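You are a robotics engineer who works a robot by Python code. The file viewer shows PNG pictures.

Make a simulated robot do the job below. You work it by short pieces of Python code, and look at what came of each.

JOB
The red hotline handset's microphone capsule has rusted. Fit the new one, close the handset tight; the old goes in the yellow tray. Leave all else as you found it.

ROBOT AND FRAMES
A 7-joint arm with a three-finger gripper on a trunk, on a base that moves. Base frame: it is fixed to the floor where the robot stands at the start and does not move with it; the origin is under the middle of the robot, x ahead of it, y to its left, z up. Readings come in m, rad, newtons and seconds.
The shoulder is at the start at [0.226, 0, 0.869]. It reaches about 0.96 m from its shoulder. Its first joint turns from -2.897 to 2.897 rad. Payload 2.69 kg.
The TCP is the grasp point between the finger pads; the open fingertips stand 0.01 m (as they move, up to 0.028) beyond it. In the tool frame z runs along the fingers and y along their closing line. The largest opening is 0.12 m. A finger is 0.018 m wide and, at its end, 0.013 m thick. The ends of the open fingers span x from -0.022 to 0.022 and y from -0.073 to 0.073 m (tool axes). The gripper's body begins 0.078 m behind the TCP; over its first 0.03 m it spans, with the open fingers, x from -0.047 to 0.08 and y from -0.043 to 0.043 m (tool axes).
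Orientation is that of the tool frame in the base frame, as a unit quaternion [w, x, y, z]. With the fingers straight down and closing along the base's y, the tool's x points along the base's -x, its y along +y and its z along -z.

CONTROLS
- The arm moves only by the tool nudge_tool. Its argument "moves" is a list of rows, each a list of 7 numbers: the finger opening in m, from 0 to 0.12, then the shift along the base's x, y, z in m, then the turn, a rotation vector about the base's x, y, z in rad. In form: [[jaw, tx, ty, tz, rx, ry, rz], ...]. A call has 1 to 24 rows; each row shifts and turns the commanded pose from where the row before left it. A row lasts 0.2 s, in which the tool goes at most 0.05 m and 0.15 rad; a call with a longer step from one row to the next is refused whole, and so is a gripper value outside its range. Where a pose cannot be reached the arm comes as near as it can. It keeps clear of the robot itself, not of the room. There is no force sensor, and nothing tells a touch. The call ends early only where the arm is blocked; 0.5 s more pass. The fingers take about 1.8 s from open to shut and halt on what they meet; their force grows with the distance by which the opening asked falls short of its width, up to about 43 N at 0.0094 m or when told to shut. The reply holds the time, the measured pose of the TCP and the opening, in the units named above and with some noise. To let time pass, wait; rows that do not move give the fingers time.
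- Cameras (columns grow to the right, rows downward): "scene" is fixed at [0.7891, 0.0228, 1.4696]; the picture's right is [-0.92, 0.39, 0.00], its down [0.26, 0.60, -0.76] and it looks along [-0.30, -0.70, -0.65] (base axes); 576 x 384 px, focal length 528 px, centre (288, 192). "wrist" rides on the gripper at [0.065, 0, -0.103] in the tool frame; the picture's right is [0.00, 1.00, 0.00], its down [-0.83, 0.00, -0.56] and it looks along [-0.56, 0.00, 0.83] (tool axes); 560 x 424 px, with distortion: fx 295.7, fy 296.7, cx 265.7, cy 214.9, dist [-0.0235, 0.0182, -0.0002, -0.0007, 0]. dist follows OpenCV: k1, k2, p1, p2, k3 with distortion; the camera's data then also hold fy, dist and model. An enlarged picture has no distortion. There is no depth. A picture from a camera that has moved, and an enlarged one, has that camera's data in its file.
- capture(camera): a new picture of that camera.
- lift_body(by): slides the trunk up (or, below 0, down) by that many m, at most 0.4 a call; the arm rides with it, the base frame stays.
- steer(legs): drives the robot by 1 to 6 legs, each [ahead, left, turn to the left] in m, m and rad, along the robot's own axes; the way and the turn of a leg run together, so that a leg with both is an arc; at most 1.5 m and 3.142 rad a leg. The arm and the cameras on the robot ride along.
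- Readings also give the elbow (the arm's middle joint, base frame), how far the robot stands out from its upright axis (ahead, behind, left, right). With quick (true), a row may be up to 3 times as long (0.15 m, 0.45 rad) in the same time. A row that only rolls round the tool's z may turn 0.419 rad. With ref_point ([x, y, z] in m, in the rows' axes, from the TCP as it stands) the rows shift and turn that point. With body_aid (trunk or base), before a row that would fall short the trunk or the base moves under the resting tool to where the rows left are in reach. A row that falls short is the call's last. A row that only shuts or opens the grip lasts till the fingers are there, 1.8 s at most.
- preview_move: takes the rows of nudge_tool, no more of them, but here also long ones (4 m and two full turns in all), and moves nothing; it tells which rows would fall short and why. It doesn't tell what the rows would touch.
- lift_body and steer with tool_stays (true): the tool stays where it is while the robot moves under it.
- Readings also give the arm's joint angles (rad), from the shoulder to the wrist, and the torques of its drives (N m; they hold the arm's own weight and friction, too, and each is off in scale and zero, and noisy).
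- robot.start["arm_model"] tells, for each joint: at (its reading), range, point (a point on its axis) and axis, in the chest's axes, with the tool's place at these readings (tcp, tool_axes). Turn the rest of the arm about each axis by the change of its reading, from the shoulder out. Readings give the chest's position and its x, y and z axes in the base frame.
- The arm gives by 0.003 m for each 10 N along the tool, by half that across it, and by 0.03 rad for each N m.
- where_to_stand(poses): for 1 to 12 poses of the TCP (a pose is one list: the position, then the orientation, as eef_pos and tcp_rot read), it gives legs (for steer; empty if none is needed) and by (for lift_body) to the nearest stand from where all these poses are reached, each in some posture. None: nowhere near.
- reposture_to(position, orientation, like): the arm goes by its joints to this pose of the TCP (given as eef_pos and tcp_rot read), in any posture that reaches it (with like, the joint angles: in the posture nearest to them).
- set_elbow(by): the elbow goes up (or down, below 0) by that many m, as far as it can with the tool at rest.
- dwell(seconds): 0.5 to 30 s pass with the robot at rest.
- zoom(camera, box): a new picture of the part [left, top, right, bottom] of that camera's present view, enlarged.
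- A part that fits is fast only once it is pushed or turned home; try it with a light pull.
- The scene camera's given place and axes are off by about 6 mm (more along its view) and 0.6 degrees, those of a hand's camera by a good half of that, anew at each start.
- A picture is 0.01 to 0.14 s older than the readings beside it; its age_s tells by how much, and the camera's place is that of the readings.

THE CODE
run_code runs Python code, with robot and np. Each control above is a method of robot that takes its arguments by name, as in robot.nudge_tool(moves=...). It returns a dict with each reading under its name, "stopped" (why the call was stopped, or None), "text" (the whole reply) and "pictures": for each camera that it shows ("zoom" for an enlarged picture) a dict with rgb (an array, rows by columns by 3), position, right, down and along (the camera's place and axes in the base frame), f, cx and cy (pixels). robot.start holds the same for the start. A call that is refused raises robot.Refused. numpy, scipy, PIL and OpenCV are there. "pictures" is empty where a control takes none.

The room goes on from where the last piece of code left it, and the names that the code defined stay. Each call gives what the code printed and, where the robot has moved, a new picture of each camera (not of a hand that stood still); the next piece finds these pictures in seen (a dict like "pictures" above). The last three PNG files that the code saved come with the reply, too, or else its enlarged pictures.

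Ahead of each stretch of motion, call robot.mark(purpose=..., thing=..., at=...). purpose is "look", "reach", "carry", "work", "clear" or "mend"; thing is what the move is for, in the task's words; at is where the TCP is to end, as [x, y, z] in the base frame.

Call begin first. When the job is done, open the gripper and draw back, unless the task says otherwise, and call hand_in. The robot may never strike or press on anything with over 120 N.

Request:
begin()

```text
The code runs in /workdir/runs/start0.
time_s: 0.0
eef_pos: [0.4946, -0.2921, 1.0217]
tcp_rot: [0.0, 0.0, 1.0, 0.001]
grip_width: 0.1199
joint angles: [-0.192, 2.161, 1.019, 1.588, 0.899, 2.011, 1.419]
joint torques: [0.16, 12.56, -7.18, -4.49, -0.01, 0.06, -0.03]
elbow: [0.5176, 0.027, 1.084]
trunk travel left (down, up): [-0.446, 0.167]
robot x, y, heading: [0.0022, 0.0012, 0.006]
stands out: [0.587, 0.306, 0.306, 0.373]
chest position: [0.1264, 0.0004, 0.8691]
chest axes: [[1.0, 0.0, 0.0], [0.0, 1.0, 0.0], [0.0, 0.0, 1.0]]
at 0 s; pictures: scene, wrist
```

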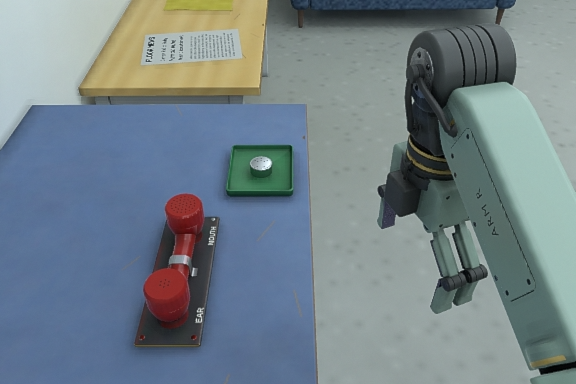

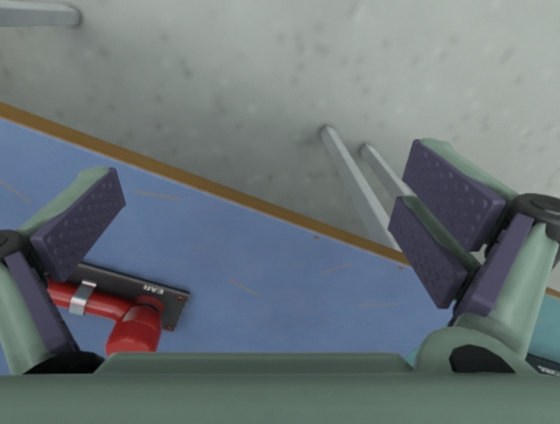

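```python
from PIL import Image
print(robot.start.keys())
print(robot.start['arm_model'])
for k,v in robot.start['pictures'].items():
    print(k,{a:b for a,b in v.items() if a!='rgb'})
def zoom(cam,box,name):
    r=robot.zoom(camera=cam,box=box)
    p=r['pictures']['zoom']
    Image.fromarray(p['rgb']).save(name)
    print(name,p['rgb'].shape,{a:b for a,b in p.items() if a!='rgb'})
    return p
z1=zoom('scene',[120,0,270,100],'z1.png')
z2=zoom('scene',[90,180,300,360],'z2.png')
z3=zoom('scene',[210,130,310,210],'z3.png')
```

```text
dict_keys(['stopped', 'text', 'time_s', 'eef_pos', 'tcp_rot', 'grip_width', 'joint angles', 'joint torques', 'elbow', 'trunk travel left (down, up)', 'robot x, y, heading', 'stands out', 'chest position', 'chest axes', 'pictures', 'arm_model'])
{'at': [-0.19199, 2.16002, 1.01997, 1.58825, 0.8985, 2.00992, 1.41878], 'range': [[-2.86234, 2.86234], [-1.15192, 2.16421], [-2.56563, 2.56563], [0.03491, 2.56563], [-2.86234, 2.86234], [-2.00713, 2.00713], [-3.00197, 3.00197]], 'point': [[0.1, 0.0, 0.1], [0.1, 0.0, 0.0], [0.1881, 0.0171, 0.06], [0.3895, 0.0257, 0.2154], [0.4024, -0.0723, 0.2843], [0.3688, -0.2913, 0.3884], [0.3688, -0.2913, 0.3184]], 'axis': [[0.0, 0.0, -1.0], [0.1909, -0.9816, 0.0], [0.8161, 0.1587, 0.5557], [0.5647, -0.4235, -0.7084], [-0.1371, -0.8945, 0.4254], [0.9884, -0.1517, -0.0005], [-0.0005, -0.0002, -1.0]], 'slides': [False, False, False, False, False, False, False], 'tcp': [0.3687, -0.2914, 0.153], 'tool_axes': [[-1.0, 0.0003, 0.0005], [0.0003, 1.0, -0.0002], [-0.0005, -0.0002, -1.0]]}
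scene {'position': array([0.7891, 0.0228, 1.4696]), 'right': array([-0.9205,  0.3909,  0.    ]), 'down': array([ 0.256 ,  0.6028, -0.7557]), 'along': array([-0.2954, -0.6956, -0.6549]), 'f': 527.5, 'cx': 288.0, 'cy': 192.0, 'age_s': 0.122}
wrist {'position': array([ 0.431 , -0.2915,  1.1246]), 'right': array([-0.0048,  1.    ,  0.0012]), 'down': array([0.8312, 0.0033, 0.556 ]), 'along': array([ 0.5559,  0.0038, -0.8312]), 'f': 295.7, 'cx': 265.7, 'cy': 214.9, 'fy': 296.7, 'dist': array([-0.0235,  0.0182, -0.0002, -0.0007,  0.    ]), 'model': 'radial', 'age_s': 0.088}
z1.png (384, 576, 3) {'position': array([0.7891, 0.0228, 1.4696]), 'right': array([-0.9205,  0.3909,  0.    ]), 'down': array([ 0.256 ,  0.6028, -0.7557]), 'along': array([-0.2954, -0.6956, -0.6549]), 'f': 2025.7, 'cx': 645.1, 'cy': 737.3, 'age_s': 0.122}
z2.png (384, 576, 3) {'position': array([0.7891, 0.0228, 1.4696]), 'right': array([-0.9205,  0.3909,  0.    ]), 'down': array([ 0.256 ,  0.6028, -0.7557]), 'along': array([-0.2954, -0.6956, -0.6549]), 'f': 1125.4, 'cx': 486.4, 'cy': 25.6, 'age_s': 0.122}
z3.png (384, 576, 3) {'position': array([0.7891, 0.0228, 1.4696]), 'right': array([-0.9205,  0.3909,  0.    ]), 'down': array([ 0.256 ,  0.6028, -0.7557]), 'along': array([-0.2954, -0.6956, -0.6549]), 'f': 2532.1, 'cx': 422.4, 'cy': 297.6, 'age_s': 0.122}
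at 0 s; pictures: z1.png, z2.png, z3.png
```

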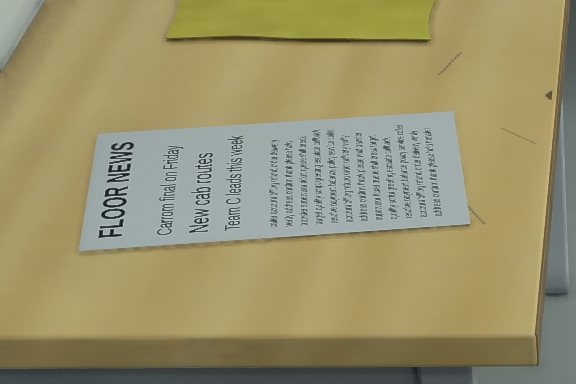

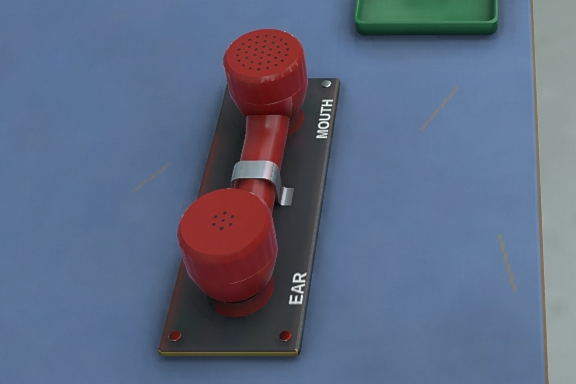

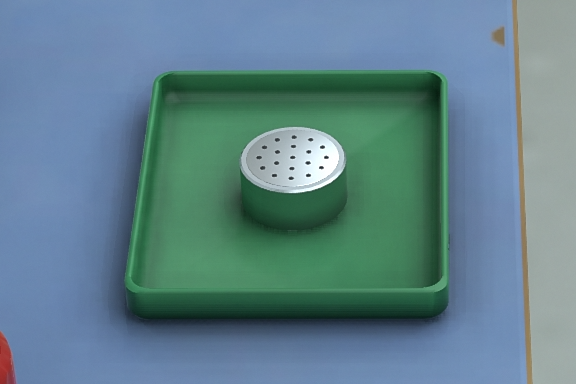

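```python
z4=zoom('wrist',[0,230,240,400],'z4.png')
z5=zoom('wrist',[380,260,560,400],'z5.png')
z6=zoom('scene',[140,185,236,249],'z6.png')
```

```text
z4.png (420, 560, 3) {'position': array([ 0.431 , -0.2915,  1.1246]), 'right': array([-0.0048,  1.    ,  0.0012]), 'down': array([0.8312, 0.0033, 0.556 ]), 'along': array([ 0.5559,  0.0038, -0.8312]), 'f': 685.8, 'cx': 619.6, 'cy': -23.1, 'age_s': 0.088}
z5.png (420, 560, 3) {'position': array([ 0.431 , -0.2915,  1.1246]), 'right': array([-0.0048,  1.    ,  0.0012]), 'down': array([0.8312, 0.0033, 0.556 ]), 'along': array([ 0.5559,  0.0038, -0.8312]), 'f': 881.5, 'cx': -327.5, 'cy': -134.7, 'age_s': 0.088}
z6.png (384, 576, 3) {'position': array([0.7891, 0.0228, 1.4696]), 'right': array([-0.9205,  0.3909,  0.    ]), 'down': array([ 0.256 ,  0.6028, -0.7557]), 'along': array([-0.2954, -0.6956, -0.6549]), 'f': 3165.1, 'cx': 888.0, 'cy': 42.0, 'age_s': 0.122}
at 0 s; pictures: z4.png, z5.png, z6.png
```

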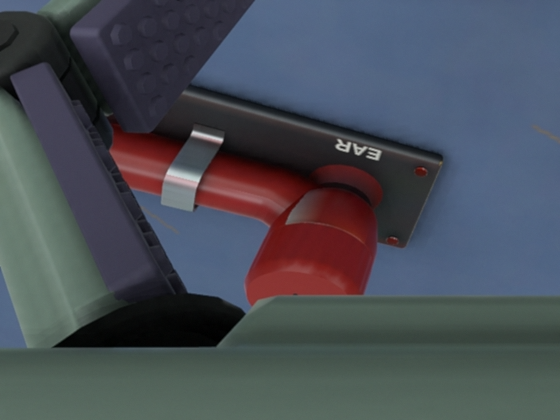

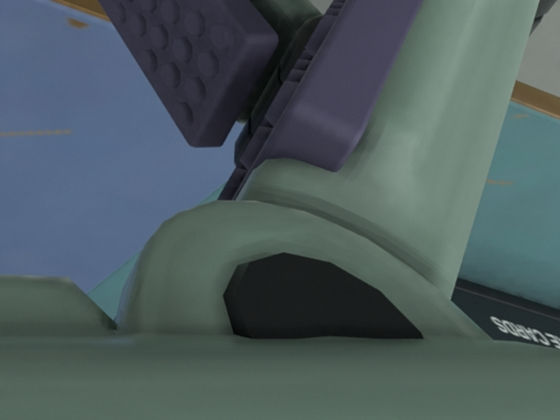

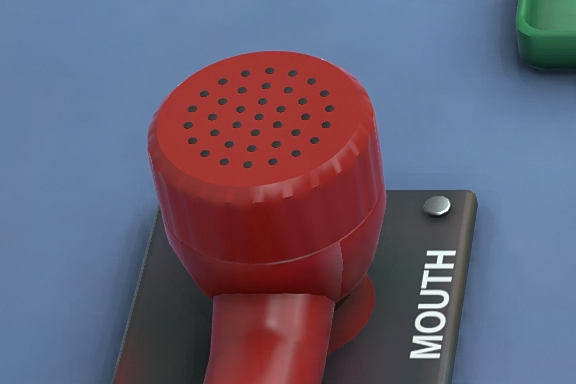

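```python
import cv2
def ray(p,u,v):
    if 'dist' in p and p.get('dist') is not None:
        K=np.array([[p['f'],0,p['cx']],[0,p['fy'],p['cy']],[0,0,1]])
        x,y=cv2.undistortPoints(np.array([[[u,v]]],float),K,np.array(p['dist']))[0,0]
    else:
        x=(u-p['cx'])/p['f'];y=(v-p['cy'])/p['f']
    d=np.array(p['along'])+x*np.array(p['right'])+y*np.array(p['down'])
    return np.array(p['position']),d/np.linalg.norm(d)
def tri(*obs):
    A=np.zeros((3,3));b=np.zeros(3);R=[]
    for p,u,v in obs:
        o,d=ray(p,u,v);M=np.eye(3)-np.outer(d,d);A+=M;b+=M@o;R.append((o,M))
    X=np.linalg.solve(A,b)
    return X,[round(float(np.linalg.norm(M@(X-o))),4) for o,M in R]
def onz(p,u,v,z):
    o,d=ray(p,u,v);return o+d*(z-o[2])/d[2]
def proj(p,X):
    d=np.array(X)-p['position'];z=d@p['along'];x=d@p['right']/z;y=d@p['down']/z
    if p.get('dist') is not None:
        k1,k2,p1,p2,k3=p['dist'];r2=x*x+y*y;s=1+k1*r2+k2*r2*r2
        x,y=x*s+2*p1*x*y+p2*(r2+2*x*x),y*s+p1*(r2+2*y*y)+2*p2*x*y
        return np.array([p['cx']+p['f']*x,p['cy']+p['fy']*y])
    return np.array([p['cx']+p['f']*x,p['cy']+p['f']*y])
np.set_printoptions(precision=4,suppress=True)
print(tri((z2,286,336),(z4,421,171)))
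print(tri((z2,175,336),(z4,393,240)))
print(tri((z2,299,352),(z4,443,157)))
print(tri((z2,298,289),(z4,358,151)))
S0=robot.start['pictures']['scene'];W0=robot.start['pictures']['wrist']
for z in [0.72,0.75,0.78]:
  print(z,[onz(S0,u,v,z) for u,v in [(307,104),(316,383),(31,105),(260,180)]])
  print(z,[onz(W0,u,v,z) for u,v in [(0,117),(390,261),(555,296),(410,355),(540,368)]])
```

```text
(array([ 0.746, -0.404,  0.856]), [0.0009, 0.0009])
(array([ 0.8105, -0.4316,  0.8561]), [0.0011, 0.0011])
(array([ 0.741 , -0.3925,  0.8504]), [0.0002, 0.0002])
(array([ 0.7291, -0.4366,  0.8558]), [0.0015, 0.0015])
0.72 [array([ 0.2628, -1.0858,  0.72  ]), array([ 0.586 , -0.3458,  0.72  ]), array([ 0.9458, -1.3703,  0.72  ]), array([ 0.4925, -0.8354,  0.72  ])]
0.72 [array([ 0.5444, -0.6495,  0.72  ]), array([ 0.8028, -0.0594,  0.72  ]), array([0.8971, 0.3001, 0.72  ]), array([1.1096, 0.0642, 0.72  ]), array([1.1649, 0.4093, 0.72  ])]
0.75 [array([ 0.2839, -1.0414,  0.75  ]), array([ 0.5941, -0.331 ,  0.75  ]), array([ 0.9395, -1.3145,  0.75  ]), array([ 0.5043, -0.801 ,  0.75  ])]
0.75 [array([ 0.536, -0.623,  0.75 ]), array([ 0.7753, -0.0766,  0.75  ]), array([0.8626, 0.2562, 0.75  ]), array([1.0593, 0.0379, 0.75  ]), array([1.1104, 0.3573, 0.75  ])]
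0.78 [array([ 0.305, -0.997,  0.78 ]), array([ 0.6023, -0.3163,  0.78  ]), array([ 0.9333, -1.2588,  0.78  ]), array([ 0.5162, -0.7667,  0.78  ])]
0.78 [array([ 0.5275, -0.5964,  0.78  ]), array([ 0.7477, -0.0938,  0.78  ]), array([0.828 , 0.2124, 0.78  ]), array([1.009 , 0.0115, 0.78  ]), array([1.056 , 0.3054, 0.78  ])]
at 0 s; pictures: none, as the robot has not moved
```

```python
for z in [0.84,0.85]:
  print(z,[onz(S0,u,v,z) for u,v in [(307,104),(316,383),(31,105),(260,180)]])
  print(z,[onz(W0,u,v,z) for u,v in [(0,117),(390,261),(555,296),(410,355),(540,368)]])
print('plate',[onz(z2,u,v,0.852) for u,v in [(299,352),(159,352),(339,79),(327,84)]])
for z in [0.92,0.93,0.94,0.95]:
  print(z,'mouth',onz(z6,259,117,z),'ear',onz(z2,224,220,z))
print('capsule',[onz(z3,u,v,0.865) for u,v in [(293,157),(240,158),(346,158)]])
z7=zoom('scene',[125,260,221,350],'z7.png')
z8=zoom('scene',[140,220,236,300],'z8.png')
```

```text
0.84 [array([ 0.3471, -0.9083,  0.84  ]), array([ 0.6185, -0.2868,  0.84  ]), array([ 0.9207, -1.1473,  0.84  ]), array([ 0.5399, -0.698 ,  0.84  ])]
0.84 [array([ 0.5107, -0.5433,  0.84  ]), array([ 0.6926, -0.1282,  0.84  ]), array([0.7589, 0.1246, 0.84  ]), array([ 0.9084, -0.0413,  0.84  ]), array([0.9472, 0.2015, 0.84  ])]
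0.85 [array([ 0.3541, -0.8935,  0.85  ]), array([ 0.6212, -0.2819,  0.85  ]), array([ 0.9186, -1.1287,  0.85  ]), array([ 0.5439, -0.6865,  0.85  ])]
0.85 [array([ 0.5079, -0.5345,  0.85  ]), array([ 0.6834, -0.134 ,  0.85  ]), array([0.7474, 0.11  , 0.85  ]), array([ 0.8916, -0.0501,  0.85  ]), array([0.9291, 0.1841, 0.85  ])]
plate [array([ 0.7411, -0.3912,  0.852 ]), array([ 0.8221, -0.4255,  0.852 ]), array([ 0.6436, -0.6193,  0.852 ]), array([ 0.6541, -0.6176,  0.852 ])]
0.92 mouth [ 0.7022 -0.5972  0.92  ] ear [ 0.7635 -0.4549  0.92  ]
0.93 mouth [ 0.7038 -0.5859  0.93  ] ear [ 0.764  -0.4462  0.93  ]
0.94 mouth [ 0.7053 -0.5746  0.94  ] ear [ 0.7645 -0.4375  0.94  ]
0.95 mouth [ 0.7069 -0.5634  0.95  ] ear [ 0.7649 -0.4288  0.95  ]
capsule [array([ 0.5301, -0.7161,  0.865 ]), array([ 0.5493, -0.7235,  0.865 ]), array([ 0.5113, -0.7074,  0.865 ])]
z7.png (384, 576, 3) {'position': array([0.7891, 0.0228, 1.4696]), 'right': array([-0.9205,  0.3909,  0.    ]), 'down': array([ 0.256 ,  0.6028, -0.7557]), 'along': array([-0.2954, -0.6956, -0.6549]), 'f': 2250.7, 'cx': 778.7, 'cy': -290.1, 'age_s': 0.122}
z8.png (384, 576, 3) {'position': array([0.7891, 0.0228, 1.4696]), 'right': array([-0.9205,  0.3909,  0.    ]), 'down': array([ 0.256 ,  0.6028, -0.7557]), 'along': array([-0.2954, -0.6956, -0.6549]), 'f': 2532.1, 'cx': 768.0, 'cy': -134.4, 'age_s': 0.122}
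at 0 s; pictures: z7.png, z8.png
```

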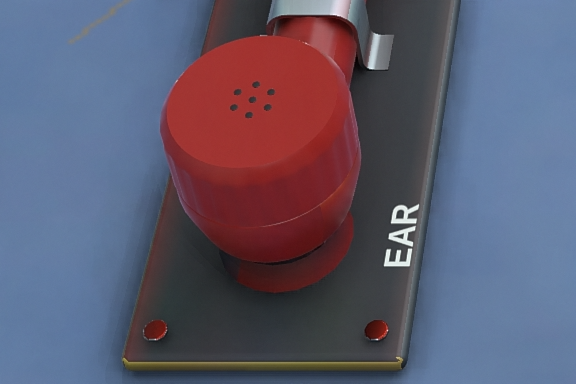

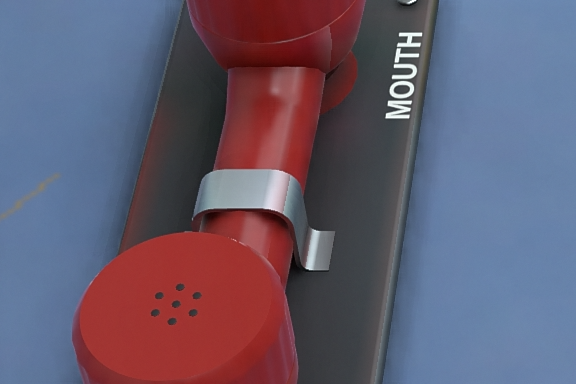

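```python
from scipy import ndimage as ndi
from scipy.optimize import least_squares
from scipy.spatial.transform import Rotation as Rot
im=z6['rgb'].astype(float)
m=(im[...,0]<95)&(im[...,0]>20)
yy,xx=np.mgrid[:384,:576]
m&=(((xx-259)/85)**2+((yy-117)/57)**2<1)
lab,n=ndi.label(m);print(n)
H=np.array([c[::-1] for c in ndi.center_of_mass(m,lab,range(1,n+1))]);print(H.round(1).tolist())
def ortho(pics,z,x0,x1,y0,y1,res=0.002):
    xs=np.arange(x1,x0,-res);ys=np.arange(y1,y0,-res)
    X,Y=np.meshgrid(xs,ys,indexing='ij');P=np.stack([X,Y,np.full_like(X,z)],-1)
    out=np.zeros(X.shape+(3,),np.uint8)
    for p in pics:
        d=P-p['position'];zz=d@p['along'];x=d@p['right']/zz;y=d@p['down']/zz
        if p.get('dist') is not None:
            k1,k2,p1,p2,k3=p['dist'];r2=x*x+y*y;s=1+k1*r2+k2*r2*r2;x=x*s;y=y*s
        u=p['cx']+p['f']*x;v=p['cy']+p.get('fy',p['f'])*y
        h,w=p['rgb'].shape[:2];ok=(zz>0)&(u>=0)&(u<w-1)&(v>=0)&(v<h-1)
        r=cv2.remap(p['rgb'],u.astype(np.float32),v.astype(np.float32),cv2.INTER_LINEAR)
        out[ok]=r[ok]
    return out
Image.fromarray(ortho([W0,S0],0.848,0.2,1.4,-1.3,0.5,0.002)).save('o.png')
z9=zoom('scene',[140,0,260,40],'z9.png')
```

```text
37
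[[269.0, 70.3], [292.0, 72.9], [244.8, 73.2], [222.2, 81.1], [311.1, 80.8], [265.5, 85.5], [241.5, 89.6], [287.5, 89.7], [323.8, 93.1], [203.6, 93.4], [221.9, 101.1], [262.0, 100.8], [302.2, 100.8], [329.0, 108.2], [191.7, 108.5], [240.1, 108.7], [280.6, 108.6], [211.6, 116.5], [258.4, 116.6], [305.0, 116.4], [187.4, 124.8], [236.3, 124.4], [276.8, 124.4], [325.5, 124.5], [295.3, 132.2], [214.1, 132.4], [254.6, 132.4], [313.9, 140.0], [191.8, 140.4], [228.5, 143.9], [275.6, 143.8], [251.0, 148.1], [204.3, 153.1], [295.6, 152.8], [272.2, 161.2], [223.7, 161.4], [247.3, 164.4]]
z9.png (384, 576, 3) {'position': array([0.7891, 0.0228, 1.4696]), 'right': array([-0.9205,  0.3909,  0.    ]), 'down': array([ 0.256 ,  0.6028, -0.7557]), 'along': array([-0.2954, -0.6956, -0.6549]), 'f': 2532.1, 'cx': 710.4, 'cy': 921.6, 'age_s': 0.122}
at 0 s; pictures: o.png, z9.png
```

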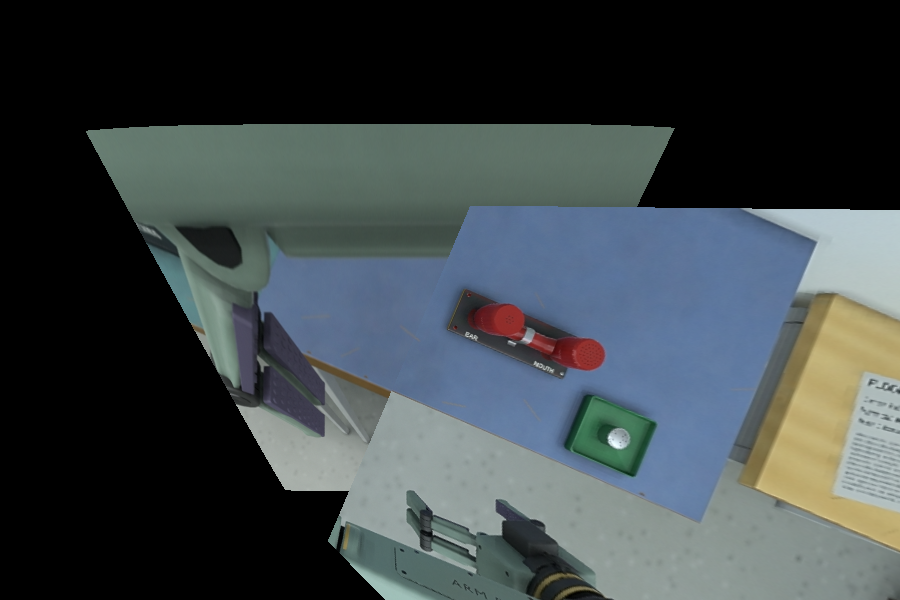

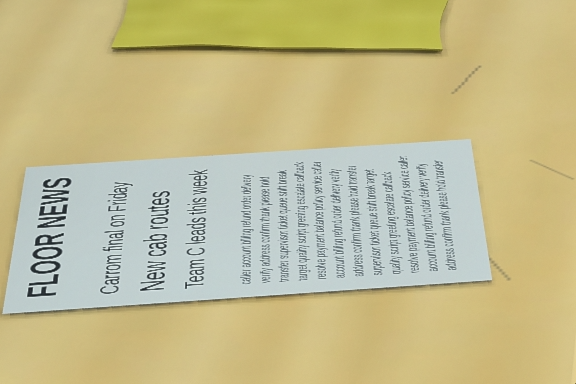

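```python
def fit_holes(p,H,X0,n0s,sc=None):
    c=H[np.argmin(np.linalg.norm(H-H.mean(0),axis=1))]
    d=H-c;C=np.cov(d.T);w,V=np.linalg.eigh(C);dn=d@V@np.diag(w**-.5)@V.T
    r=np.linalg.norm(dn,axis=1);o=np.argsort(r)
    ring=np.zeros(37,int);ring[o[1:7]]=1;ring[o[7:19]]=2;ring[o[19:]]=3
    ang=np.arctan2(-dn[:,1],dn[:,0]);a0=ang[o[1]];A=np.zeros(37)
    for k in (1,2,3):
        s=2*np.pi/(6*k);i=ring==k;A[i]=np.round((ang[i]-a0)/s)*s
    return ring,A,a0
ring,A,a0=fit_holes(z6,H,None,None)
def hole_pts(c,nx,ny,ph,rs,ring,A):
    n=np.array([nx,ny,1.]);n/=np.linalg.norm(n)
    e1=np.array([1.,0,0])-n[0]*n;e1/=np.linalg.norm(e1);e2=np.cross(n,e1)
    rr=np.array([0,*rs])[ring]
    return c+rr[:,None]*(np.cos(A+ph)[:,None]*e1+np.sin(A+ph)[:,None]*e2),n
best=[]
for ph0 in np.arange(0,6.3,.5):
  def f(x):
    c=onz(z6,x[0],x[1],0.935);P,n=hole_pts(c,x[2],x[3],x[4],x[5:8],ring,A)
    return (np.array([proj(z6,q) for q in P])-H).ravel()
  s=least_squares(f,[258,116,0,0,ph0,.006,.012,.018]);best.append((s.cost,s.x))
best.sort(key=lambda t:t[0])
for c,x in best[:4]:print(c,x)
x=best[0][1];n=np.array([x[2],x[3],1]);n/=np.linalg.norm(n);print(n,np.degrees(np.arccos(n[2])))
N=np.array([0.9205,-0.3909,0]);T=np.array([0.3909,0.9205,0]);print(n@N,n@T)
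# ear centre along same axis
print([ (z,onz(z6,258.4,116.6,z)@N,onz(z6,258.4,116.6,z)@T) for z in (.92,.93,.94,.95)])
```

```text
0.19608650125463012 [258.4116 116.5595   0.0059  -0.0056   5.3533  -0.0059  -0.0117  -0.0176]
0.19608650125467444 [258.4116 116.5595   0.0059  -0.0056   5.3533  -0.0059  -0.0117  -0.0176]
0.1960865012546934 [258.4116 116.5595   0.0059  -0.0056   2.2117   0.0059   0.0117   0.0176]
0.19608650125472088 [258.4116 116.5595   0.0059  -0.0056   2.2117   0.0059   0.0117   0.0176]
[ 0.0059 -0.0056  1.    ] 0.46458836681192217
0.007588483889772731 -0.00285847898810111
[(0.92, np.float64(0.879985298794249), np.float64(-0.2754011277681394)), (0.93, np.float64(0.8770280340781965), np.float64(-0.26439589272868996)), (0.94, np.float64(0.8740707693621441), np.float64(-0.25339065768924074)), (0.95, np.float64(0.8711135046460914), np.float64(-0.2423854226497913))]
at 0 s; pictures: none, as the robot has not moved
```

```python
robot.mark(purpose="reach",thing="mouthpiece cap of the red handset",at=[0.495,-0.292,1.177])
r=robot.lift_body(by=0.155)
print(r['text'])
```

```text
time_s: 2.4
eef_pos: [0.495, -0.2912, 1.1771]
tcp_rot: [0.0, 0.0, 1.0, 0.001]
grip_width: 0.1199
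joint angles: [-0.194, 2.159, 1.021, 1.59, 0.899, 2.009, 1.419]
joint torques: [0.65, 13.01, -7.48, -4.79, -0.1, 0.14, 0.02]
elbow: [0.516, 0.0246, 1.2385]
trunk travel left (down, up): [-0.601, 0.012]
robot x, y, heading: [0.0022, 0.0012, 0.006]
stands out: [0.587, 0.306, 0.306, 0.373]
chest position: [0.1251, 0.0013, 1.0237]
chest axes: [[1.0, 0.0, -0.0001], [0.0, 1.0, 0.0], [0.0001, 0.0, 1.0]]
at 2 s; pictures: scene, wrist
```

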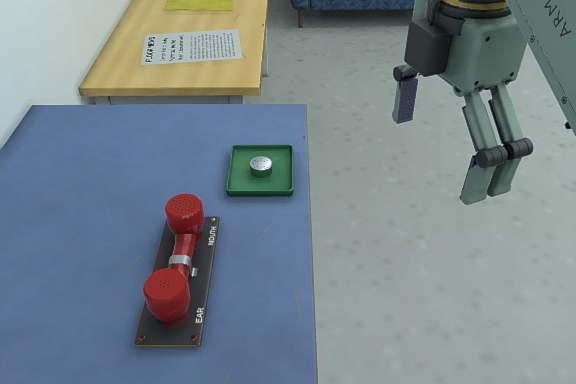

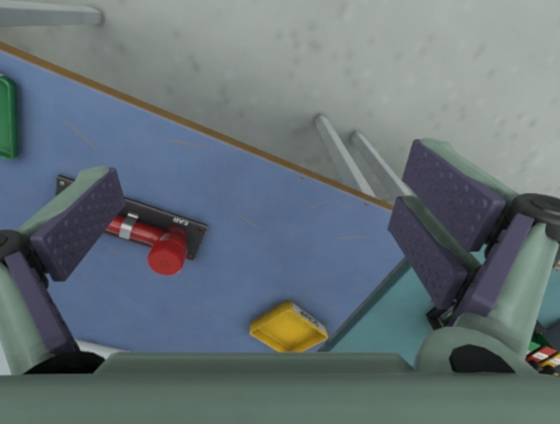

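```python
W1=seen['wrist'];S1=seen['scene']
a=zoom('wrist',[235,280,345,362],'a.png')
b=zoom('wrist',[90,190,220,290],'b.png')
Image.fromarray(ortho([W1,S1],0.848,0.2,1.4,-1.3,0.5,0.002)).save('o.png')
for uv in [(289,301),(250,328),(327,337),(288,330)]:
    P=onz(W1,*uv,0.862);print(P,P@N,P@T)
```

```text
a.png (420, 560, 3) {'position': array([ 0.4317, -0.2936,  1.2783]), 'right': array([-0.0047,  1.    ,  0.0006]), 'down': array([0.8316, 0.0035, 0.5555]), 'along': array([ 0.5555,  0.0032, -0.8316]), 'f': 1495.9, 'cx': 155.6, 'cy': -327.7, 'age_s': 0.099}
b.png (420, 560, 3) {'position': array([ 0.4317, -0.2936,  1.2783]), 'right': array([-0.0047,  1.    ,  0.0006]), 'down': array([0.8316, 0.0035, 0.5555]), 'along': array([ 0.5555,  0.0032, -0.8316]), 'f': 1238.3, 'cx': 745.6, 'cy': 104.3, 'age_s': 0.099}
[ 0.9269 -0.2419  0.862 ] 0.9477809333913673 0.13969302408776774
[ 1.0192 -0.3263  0.862 ] 1.0656965200551791 0.09804622500900777
[ 1.0532 -0.1462  0.862 ] 1.026608268946661 0.27711428573167207
[ 1.0264 -0.2392  0.862 ] 1.0382925359003616 0.18099516235888716
at 2 s; pictures: a.png, b.png, o.png
```

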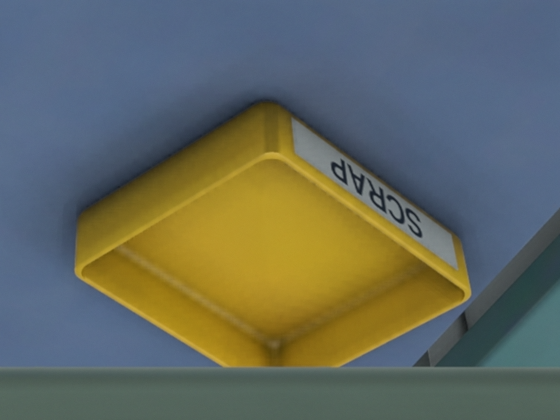

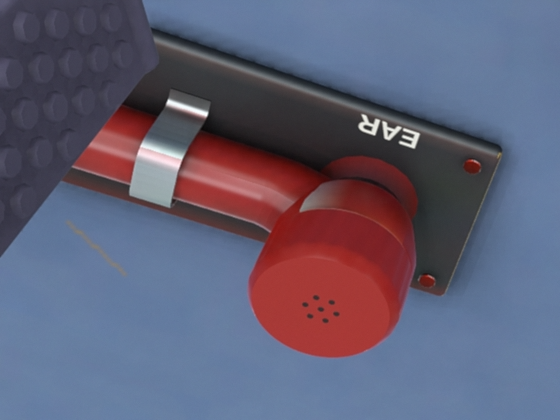

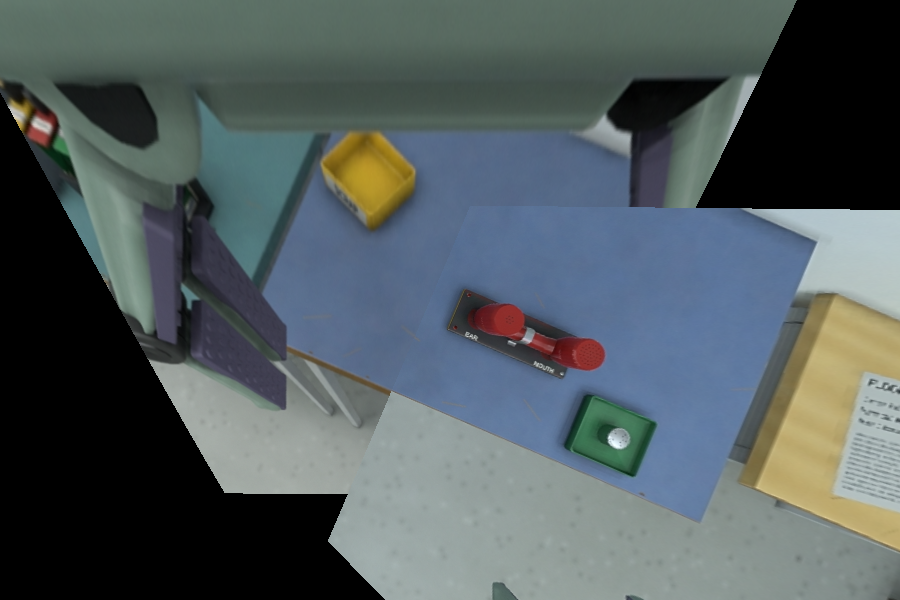

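```python
ZT=0.848
bot=[onz(a,*uv,ZT) for uv in [(268,102),(80,213),(465,238)]];print(bot)
for z in (.875,.88,.885):
    top=[onz(a,*uv,z) for uv in [(272,155),(77,273),(469,293)]];print(z,top,(top[1]+top[2])/2)
print('ear',tri((b,320.5,309),(z7,252,100)))
print('bolts',tri((b,472,166),(z7,376,330)),tri((b,427,281),(z7,155,330)))
AM=robot.start['arm_model']
def fk(q):
    R=np.eye(3);t=np.zeros(3);pts=[]
    for i in range(7):
        ax=np.array(AM['axis'][i]);ax=ax/np.linalg.norm(ax);pt=np.array(AM['point'][i])
        pts.append(R@pt+t)
        Ri=Rot.from_rotvec(ax*(q[i]-AM['at'][i])).as_matrix()
        t=R@(pt-Ri@pt)+t;R=R@Ri
    return R@np.array(AM['tcp'])+t,R@np.array(AM['tool_axes']).T,pts
def Rdown(psi):
    return Rot.from_rotvec([0,0,psi]).as_matrix()@np.diag([-1.,1,-1])
def quat(R):
    x,y,z,w=Rot.from_matrix(R).as_quat();return [w,x,y,z]
def Rq(q): return Rot.from_quat([q[1],q[2],q[3],q[0]]).as_matrix()
lo,hi=np.array(AM['range']).T
def ik(P,R,base,q0):
    Rb=Rot.from_rotvec([0,0,base[2]]).as_matrix();ch=np.array([base[0],base[1],0])+Rb@np.array([0.123,0,1.024])
    def f(q):
        p,Rr,_=fk(q);return np.r_[(ch+Rb@p-P)*10,Rot.from_matrix(Rb@Rr@R.T).as_rotvec(),1e-3*(q-q0)]
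    s=least_squares(f,np.clip(q0,lo+1e-3,hi-1e-3),bounds=(lo,hi));return s.x,np.abs(s.fun[:6]).max(),ch+Rb@fk(s.x)[2][3]
q0=np.array(r['joint angles'])
B=0.26*N-0.21*T;base=(B[0],B[1],-0.40);print(base)
for nm,P,psi in [('mouth',[.703,-.594,.91],-.4),('mouth hi',[.703,-.594,1.0],-.4),('cap',[.53,-.716,.865],-.4),('yel',[1.02,-.24,.875],0.2),('yel hi',[1.02,-.24,.95],0.2)]:
    print(nm,*ik(np.array(P),Rdown(psi),base,q0))
print(robot.where_to_stand(poses=[[.703,-.594,.91,*quat(Rdown(-.4))],[.53,-.716,.865,*quat(Rdown(-.4))],[1.02,-.24,.95,*quat(Rdown(.2))]])['text'])
```

```text
[array([ 0.9401, -0.2428,  0.848 ]), array([ 1.0158, -0.325 ,  0.848 ]), array([ 1.0335, -0.1472,  0.848 ])]
0.875 [array([ 0.9408, -0.2428,  0.875 ]), array([ 1.0213, -0.3254,  0.875 ]), array([ 1.0354, -0.1499,  0.875 ])] [ 1.0283 -0.2376  0.875 ]
0.88 [array([ 0.9345, -0.2434,  0.88  ]), array([ 1.014, -0.325,  0.88 ]), array([ 1.0279, -0.1517,  0.88  ])] [ 1.0209 -0.2383  0.88  ]
0.885 [array([ 0.9282, -0.2441,  0.885 ]), array([ 1.0067, -0.3246,  0.885 ]), array([ 1.0204, -0.1534,  0.885 ])] [ 1.0135 -0.239   0.885 ]
ear (array([ 0.7648, -0.4554,  0.9217]), [0.0018, 0.0018])
bolts (array([ 0.7467, -0.4072,  0.8531]), [0.0016, 0.0016]) (array([ 0.8114, -0.4349,  0.8533]), [0.002, 0.002])
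(np.float64(0.15724100000000002), np.float64(-0.294939), -0.4)
mouth [-0.8996  1.6718  1.2896  2.1012  1.3379  1.7591  1.9037] 1.0562763338992677e-06 [ 0.6924 -0.2403  1.07  ]
mouth hi [-0.8302  1.7119  1.0816  1.9822  1.2248  1.9501  1.8874] 7.515376504756218e-07 [ 0.6975 -0.2623  1.091 ]
cap [-0.4285  1.7455  1.4306  2.226   1.3471  1.574   1.3316] 1.0968546090868724e-06 [ 0.7172 -0.4065  1.0914]
yel [-1.0703  1.7101  1.5647  0.9079  1.4645  1.6611  2.6989] 1.2810299054033267e-06 [ 0.6639 -0.1879  1.0742]
yel hi [-1.0192  1.8037  1.5164  0.7912  1.4409  1.772   2.7502] 1.925171333024774e-06 [ 0.668  -0.2074  1.109 ]
legs: [[0.3, -0.15, 0.0]]
by: 0.0
at 2 s; pictures: scene, wrist
```

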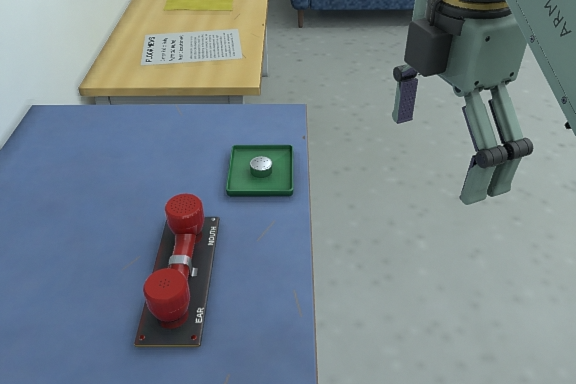

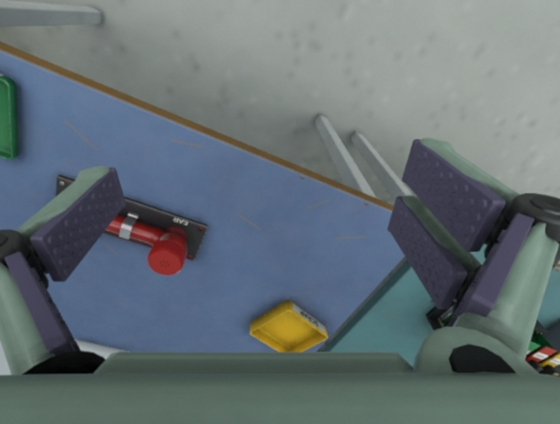

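```python
def leg_to(cur,goal):
    th=goal[2]-cur[2];d=Rot.from_rotvec([0,0,-cur[2]]).apply([goal[0]-cur[0],goal[1]-cur[1],0])[:2]
    V=np.array([[np.sin(th)/th,-(1-np.cos(th))/th],[(1-np.cos(th))/th,np.sin(th)/th]])
    return [*np.linalg.solve(V,d).tolist(),th]
L=leg_to(r['robot x, y, heading'],(0.142,-0.34,-0.15));print(L)
robot.mark(purpose="reach",thing="mouthpiece cap of the red handset",at=[0.586,-0.703,1.177])
r=robot.steer(legs=[L]);print(r['text'])
```

```text
[0.16414937188160403, -0.3305942065806898, -0.156]
time_s: 5.8
eef_pos: [0.5774, -0.7066, 1.1774]
tcp_rot: [0.0, 0.081, 0.997, 0.0]
grip_width: 0.1199
joint angles: [-0.192, 2.159, 1.019, 1.59, 0.899, 2.009, 1.419]
joint torques: [0.24, 12.18, -7.15, -4.48, 0.0, 0.06, -0.02]
elbow: [0.6487, -0.3973, 1.2393]
trunk travel left (down, up): [-0.601, 0.012]
robot x, y, heading: [0.1394, -0.3381, -0.161]
stands out: [0.587, 0.306, 0.306, 0.373]
chest position: [0.2618, -0.3599, 1.0235]
chest axes: [[0.9866, -0.1635, -0.0001], [0.1635, 0.9866, 0.0001], [0.0001, -0.0002, 1.0]]
at 6 s; pictures: scene, wrist
```

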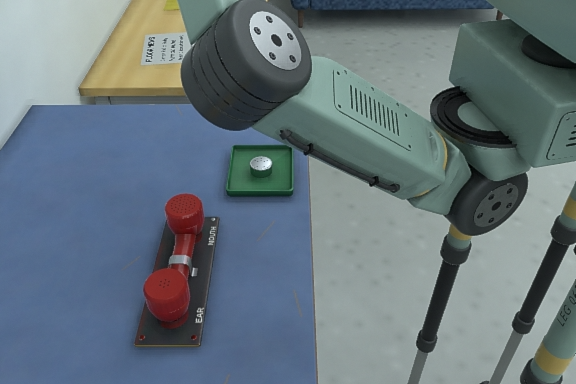

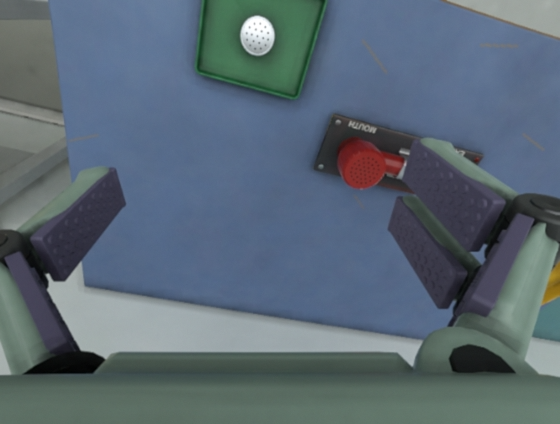

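```python
W2=seen['wrist'];S2=seen['scene']
c=zoom('wrist',[310,110,410,195],'c.png')
d=zoom('wrist',[212,2,305,72],'d.png')
e=zoom('scene',[213,135,309,199],'e.png')
```

```text
c.png (420, 560, 3) {'position': array([ 0.5151, -0.6977,  1.2793]), 'right': array([0.1587, 0.9873, 0.0002]), 'down': array([ 0.8206, -0.132 ,  0.5561]), 'along': array([ 0.549 , -0.0881, -0.8311]), 'f': 1454.1, 'cx': -186.5, 'cy': 517.7, 'age_s': 0.107}
d.png (420, 560, 3) {'position': array([ 0.5151, -0.6977,  1.2793]), 'right': array([0.1587, 0.9873, 0.0002]), 'down': array([ 0.8206, -0.132 ,  0.5561]), 'along': array([ 0.549 , -0.0881, -0.8311]), 'f': 1756.8, 'cx': 322.1, 'cy': 1269.4, 'age_s': 0.107}
e.png (384, 576, 3) {'position': array([0.7891, 0.0228, 1.4696]), 'right': array([-0.9205,  0.3909,  0.    ]), 'down': array([ 0.256 ,  0.6028, -0.7557]), 'along': array([-0.2954, -0.6956, -0.6549]), 'f': 3165.1, 'cx': 450.0, 'cy': 342.0, 'age_s': 0.107}
at 6 s; pictures: c.png, d.png, e.png
```

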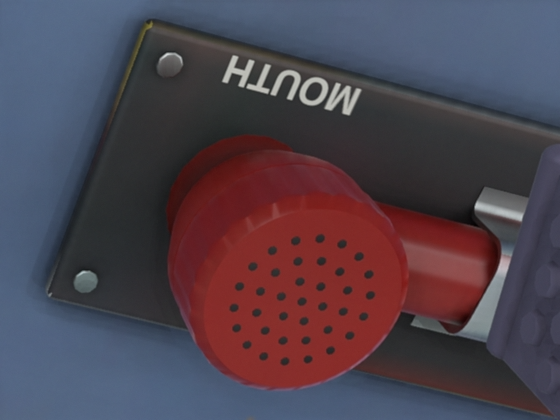

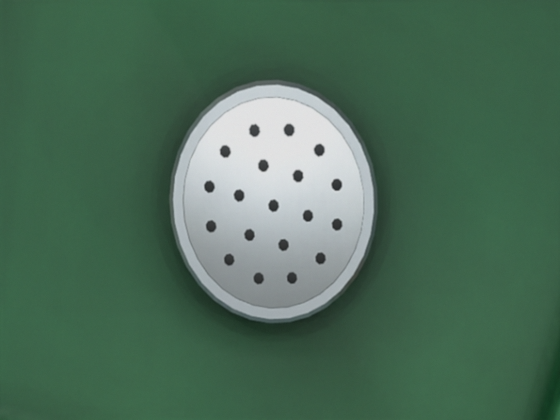

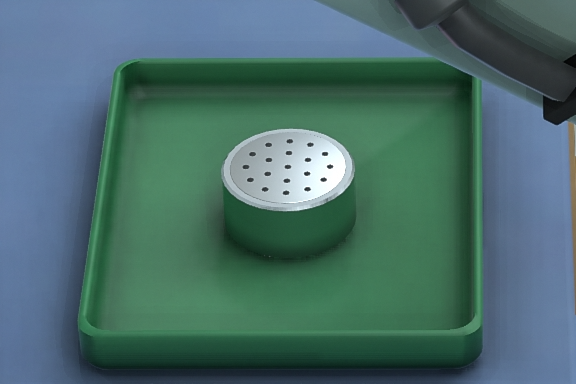

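```python
print('mouth',tri((c,302,301),(z6,258.4,116.6)))
print('capsule',tri((d,273.5,205),(e,287.5,166.5)))
print('bolt',tri((c,170,64),(z6,437,206)))
M,_=tri((c,302,301),(z6,258.4,116.6));C,_=tri((d,273.5,205),(e,287.5,166.5))
def circ(cn,r,n=60):
    a=np.linspace(0,2*np.pi,n);return np.array(cn)+r*np.c_[np.cos(a),np.sin(a),0*a]
def overlay(p,circles,name,scale=1):
    im=cv2.resize(p['rgb'],None,fx=scale,fy=scale,interpolation=cv2.INTER_CUBIC).copy()
    for cn,rr,col in circles:
        pts=np.array([(proj(p,q)+.5)*scale-.5 for q in circ(cn,rr)])
        cv2.polylines(im,[np.round(pts*16).astype(np.int32)],True,col,1,cv2.LINE_AA,4)
    Image.fromarray(im).save(name)
Ms=onz(z6,258.4,116.6,M[2]);Cs=onz(e,287.5,166.5,C[2])
Z=np.array([0,0,1.])
overlay(z6,[(Ms,.027,(0,255,0)),(Ms-.004*Z,.030,(255,255,0)),(Ms-.026*Z,.030,(0,255,255))],'o1.png',2)
overlay(e,[(Cs,.02,(255,0,0)),(Cs-.019*Z,.02,(255,255,0))],'o2.png',2)
```

```text
mouth (array([ 0.7026, -0.5949,  0.9223]), [0.0, 0.0])
capsule (array([ 0.532 , -0.7102,  0.8696]), [0.0003, 0.0003])
bolt (array([ 0.6554, -0.6152,  0.8547]), [0.0, 0.0])
at 6 s; pictures: o1.png, o2.png
```

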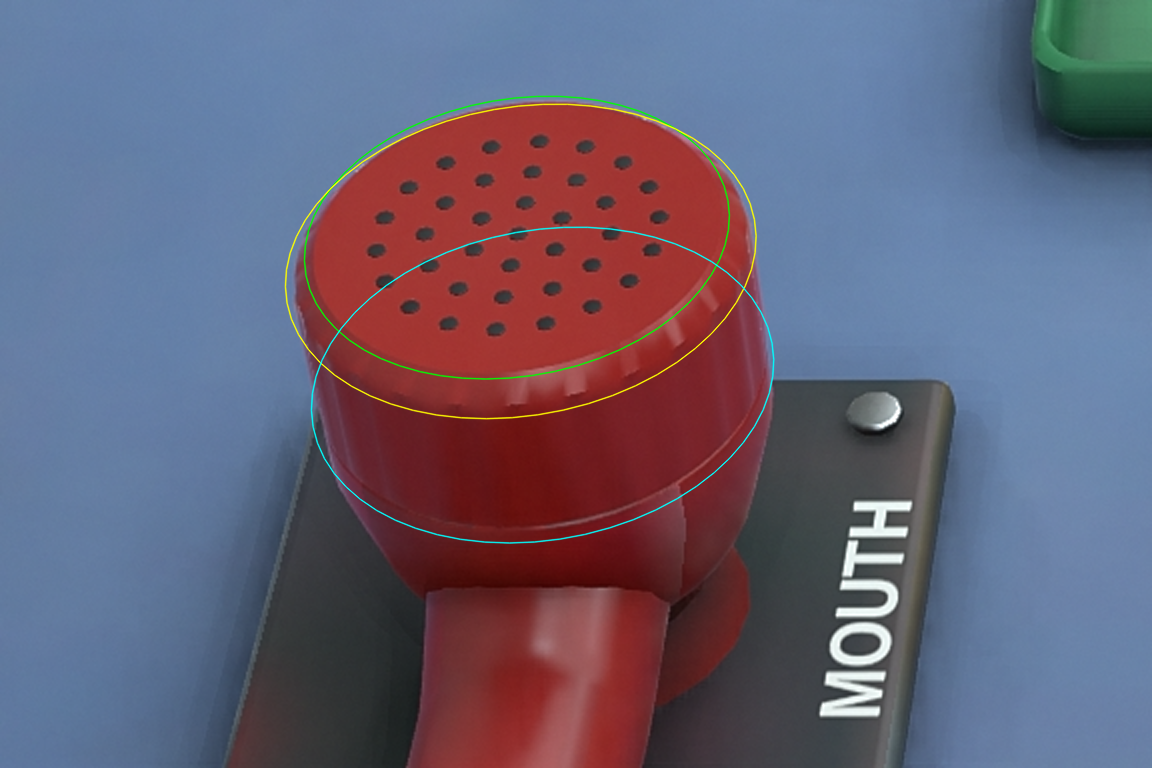

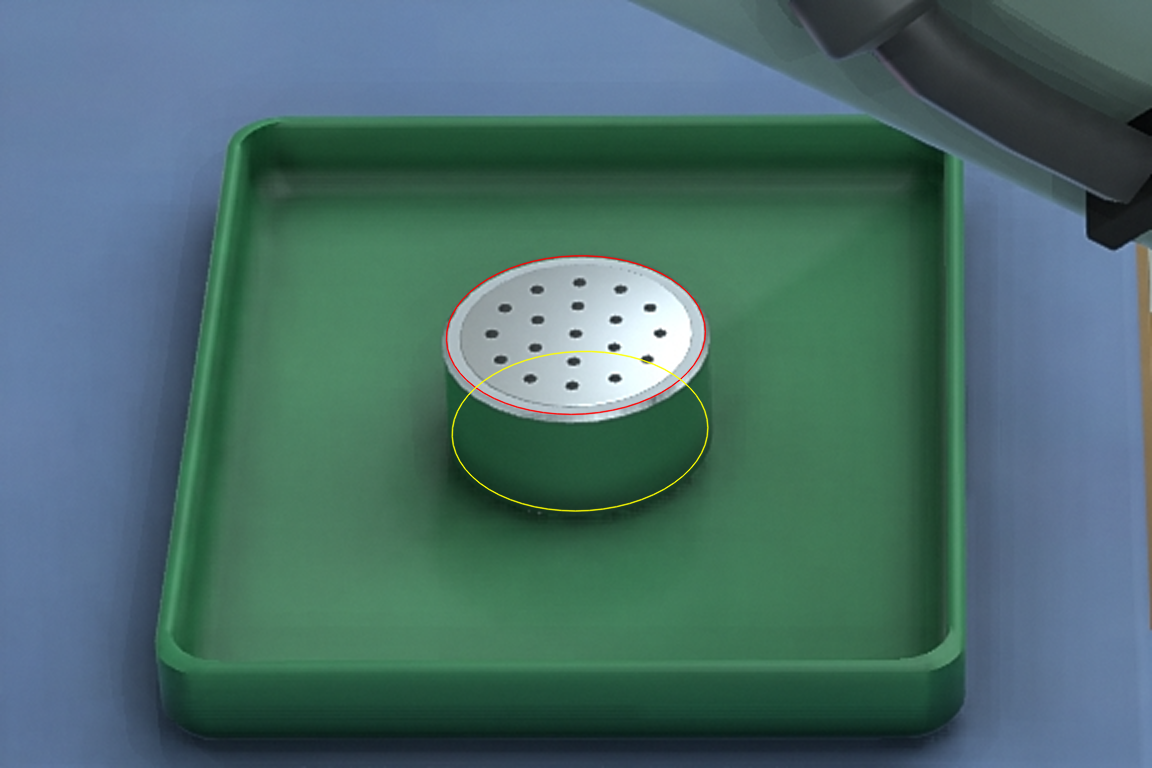

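```python
def yaw_of(q):
    R=Rq(q);return np.arctan2(-R[1,0],-R[0,0])
class St: pass
st=St();st.p=np.array(r['eef_pos']);st.R=Rq(r['tcp_rot']);st.psi=yaw_of(r['tcp_rot']);st.jaw=0.12
def bez(P,s):
    P=[np.array(p,float) for p in P]
    while len(P)>1:P=[(1-s)*P[i]+s*P[i+1] for i in range(len(P)-1)]
    return P[0]
def plan(ctrl,psi=None,jaw=None,n=None,vmax=0.04,wmax=0.13,ease=True,jw=(0,1),pw=(0,1)):
    # smooth curve from the commanded pose through control points; returns rows
    psi=st.psi if psi is None else psi; jaw=st.jaw if jaw is None else jaw
    P=[st.p]+[np.array(c,float) for c in ctrl]
    ss=np.linspace(0,1,400);cur=np.array([bez(P,s) for s in ss]);Ls=np.r_[0,np.cumsum(np.linalg.norm(np.diff(cur,axis=0),axis=1))]
    tilt=Rot.from_matrix(Rdown(st.psi)@st.R.T).as_rotvec()
    def mk(n):
        u=np.linspace(0,1,n+1)
        if ease:u=0.5*u+0.5*(u*u*(3-2*u))
        pts=np.array([[np.interp(x*Ls[-1],Ls,cur[:,k]) for k in range(3)] for x in u]) if Ls[-1]>1e-6 else np.tile(st.p,(n+1,1))
        rows=[];Rp=st.R
        for i in range(1,n+1):
            w=np.clip((u[i]-pw[0])/(pw[1]-pw[0]),0,1)
            Ri=Rot.from_rotvec([0,0,(psi-st.psi)*w]).as_matrix()@Rot.from_rotvec(tilt*u[i]).as_matrix()@st.R
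            j=st.jaw+(jaw-st.jaw)*(1.0 if u[i]>=jw[0] else 0.0)
            rows.append([float(j),*(pts[i]-pts[i-1]).tolist(),*Rot.from_matrix(Ri@Rp.T).as_rotvec().tolist()]);Rp=Ri
        return rows
    if n is None:
        for n in range(1,60):
            A=np.array(mk(n))
            if np.linalg.norm(A[:,1:4],axis=1).max()<=vmax and np.linalg.norm(A[:,4:],axis=1).max()<=wmax and abs(psi-st.psi)/n<=wmax:break
    rows=mk(n)
    st.p=P[-1].copy();st.R=Rdown(psi);st.psi=psi;st.jaw=jaw
    return rows
def show(r):
    R=Rq(r['tcp_rot'])
    print('t',r['time_s'],'stopped',r['stopped'],'pos',r['eef_pos'],'err mm',((np.array(r['eef_pos'])-st.p)*1000).round(1),'rot err',Rot.from_matrix(R@st.R.T).as_rotvec().round(4),'grip',r['grip_width'])
    print('  q',r['joint angles'],'tau',r['joint torques'])
def run(rows,**k):
    global r
    for i in range(0,len(rows),24):
        r=robot.nudge_tool(moves=rows[i:i+24],**k);show(r)
        if r['stopped']:print(r['text']);break
    return r
goal=np.array([M[0],M[1],0.970])
rows=plan([goal+[0,0,0.09],goal],psi=-1.25,jaw=0.085)
print(len(rows));print(robot.preview_move(moves=rows)['text'])
```

```text
11
every row is in reach
at 6 s; pictures: scene, wrist
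```

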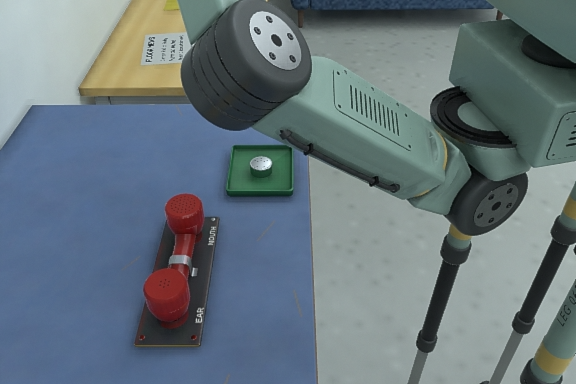

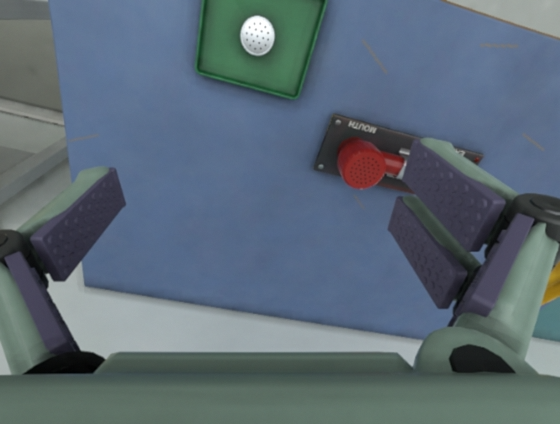

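```python
robot.mark(purpose="reach",thing="mouthpiece cap of the red handset",at=goal.tolist())
run(rows);print(r['elbow'],r['trunk travel left (down, up)'])
```

```text
t 8.6 stopped None pos [0.7042, -0.5966, 0.9693] err mm [ 1.6 -1.7 -0.7] rot err [ 0.0016 -0.0012 -0.0026] grip 0.0848
  q [-0.641, 1.798, 1.213, 2.005, 1.206, 1.789, 2.784] tau [-0.36, 13.55, -9.04, -2.59, -0.05, -0.05, -0.01]
[0.6853, -0.2453, 1.116] [-0.601, 0.012]
at 9 s; pictures: scene, wrist
```

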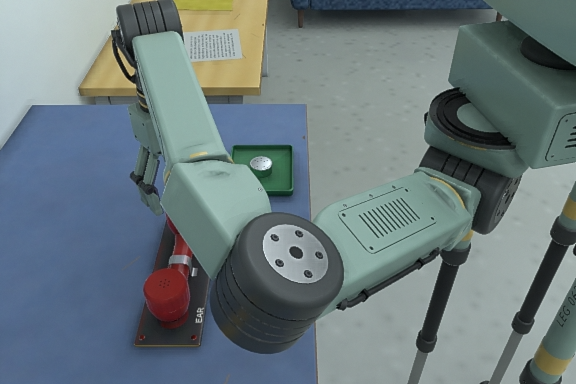

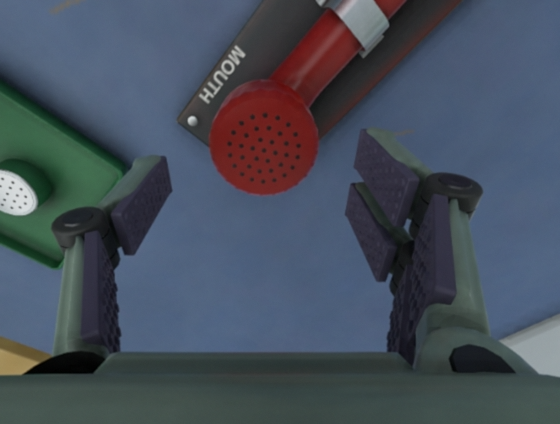

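```python
W3=seen['wrist'];r3=r
g=zoom('wrist',[170,65,350,200],'g.png')
h=zoom('wrist',[320,115,480,295],'h.png')
i_=zoom('wrist',[40,140,200,270],'i.png')
def holes(p,cuv,ax,ay,thr=None):
    im=p['rgb'].astype(float)[...,0];bg=ndi.median_filter(im,21)
    yy,xx=np.mgrid[:im.shape[0],:im.shape[1]]
    m=(im<0.72*bg)&(((xx-cuv[0])/ax)**2+((yy-cuv[1])/ay)**2<1)
    lab,n=ndi.label(m);sz=ndi.sum(m,lab,range(1,n+1))
    return np.array([c[::-1] for c,s in zip(ndi.center_of_mass((bg-im)*m,lab,range(1,n+1)),sz) if s>5])
Hg=holes(g,(294,252),125,110);print(len(Hg),Hg.mean(0))
Hc=holes(c,(302,301),85,78);print(len(Hc),Hc.mean(0))
cg=Hg[np.argmin(np.linalg.norm(Hg-Hg.mean(0),axis=1))];print(cg,onz(g,*cg,M[2]))
print(tri((g,*cg),(c,302,301)),tri((g,*cg),(z6,258.4,116.6)))
```

```text
g.png (420, 560, 3) {'position': array([ 0.6838, -0.5357,  1.0713]), 'right': array([0.9488, 0.3159, 0.0004]), 'down': array([ 0.2628, -0.7898,  0.5542]), 'along': array([ 0.1754, -0.5258, -0.8324]), 'f': 914.6, 'cx': 297.3, 'cy': 465.3, 'age_s': 0.112}
h.png (420, 560, 3) {'position': array([ 0.6838, -0.5357,  1.0713]), 'right': array([0.9488, 0.3159, 0.0004]), 'down': array([ 0.2628, -0.7898,  0.5542]), 'along': array([ 0.1754, -0.5258, -0.8324]), 'f': 686.2, 'cx': -34.2, 'cy': 232.9, 'age_s': 0.112}
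i.png (420, 560, 3) {'position': array([ 0.6838, -0.5357,  1.0713]), 'right': array([0.9488, 0.3159, 0.0004]), 'down': array([ 0.2628, -0.7898,  0.5542]), 'along': array([ 0.1754, -0.5258, -0.8324]), 'f': 952.4, 'cx': 751.4, 'cy': 241.8, 'age_s': 0.112}
37 [291.7555 263.8963]
37 [301.6762 300.6981]
[291.719  266.2401] [ 0.7014 -0.5913  0.9223]
(array([ 0.7029, -0.5934,  0.9191]), [0.0014, 0.0014]) (array([ 0.7021, -0.5907,  0.9254]), [0.0012, 0.0012])
at 9 s; pictures: g.png, h.png, i.png
```

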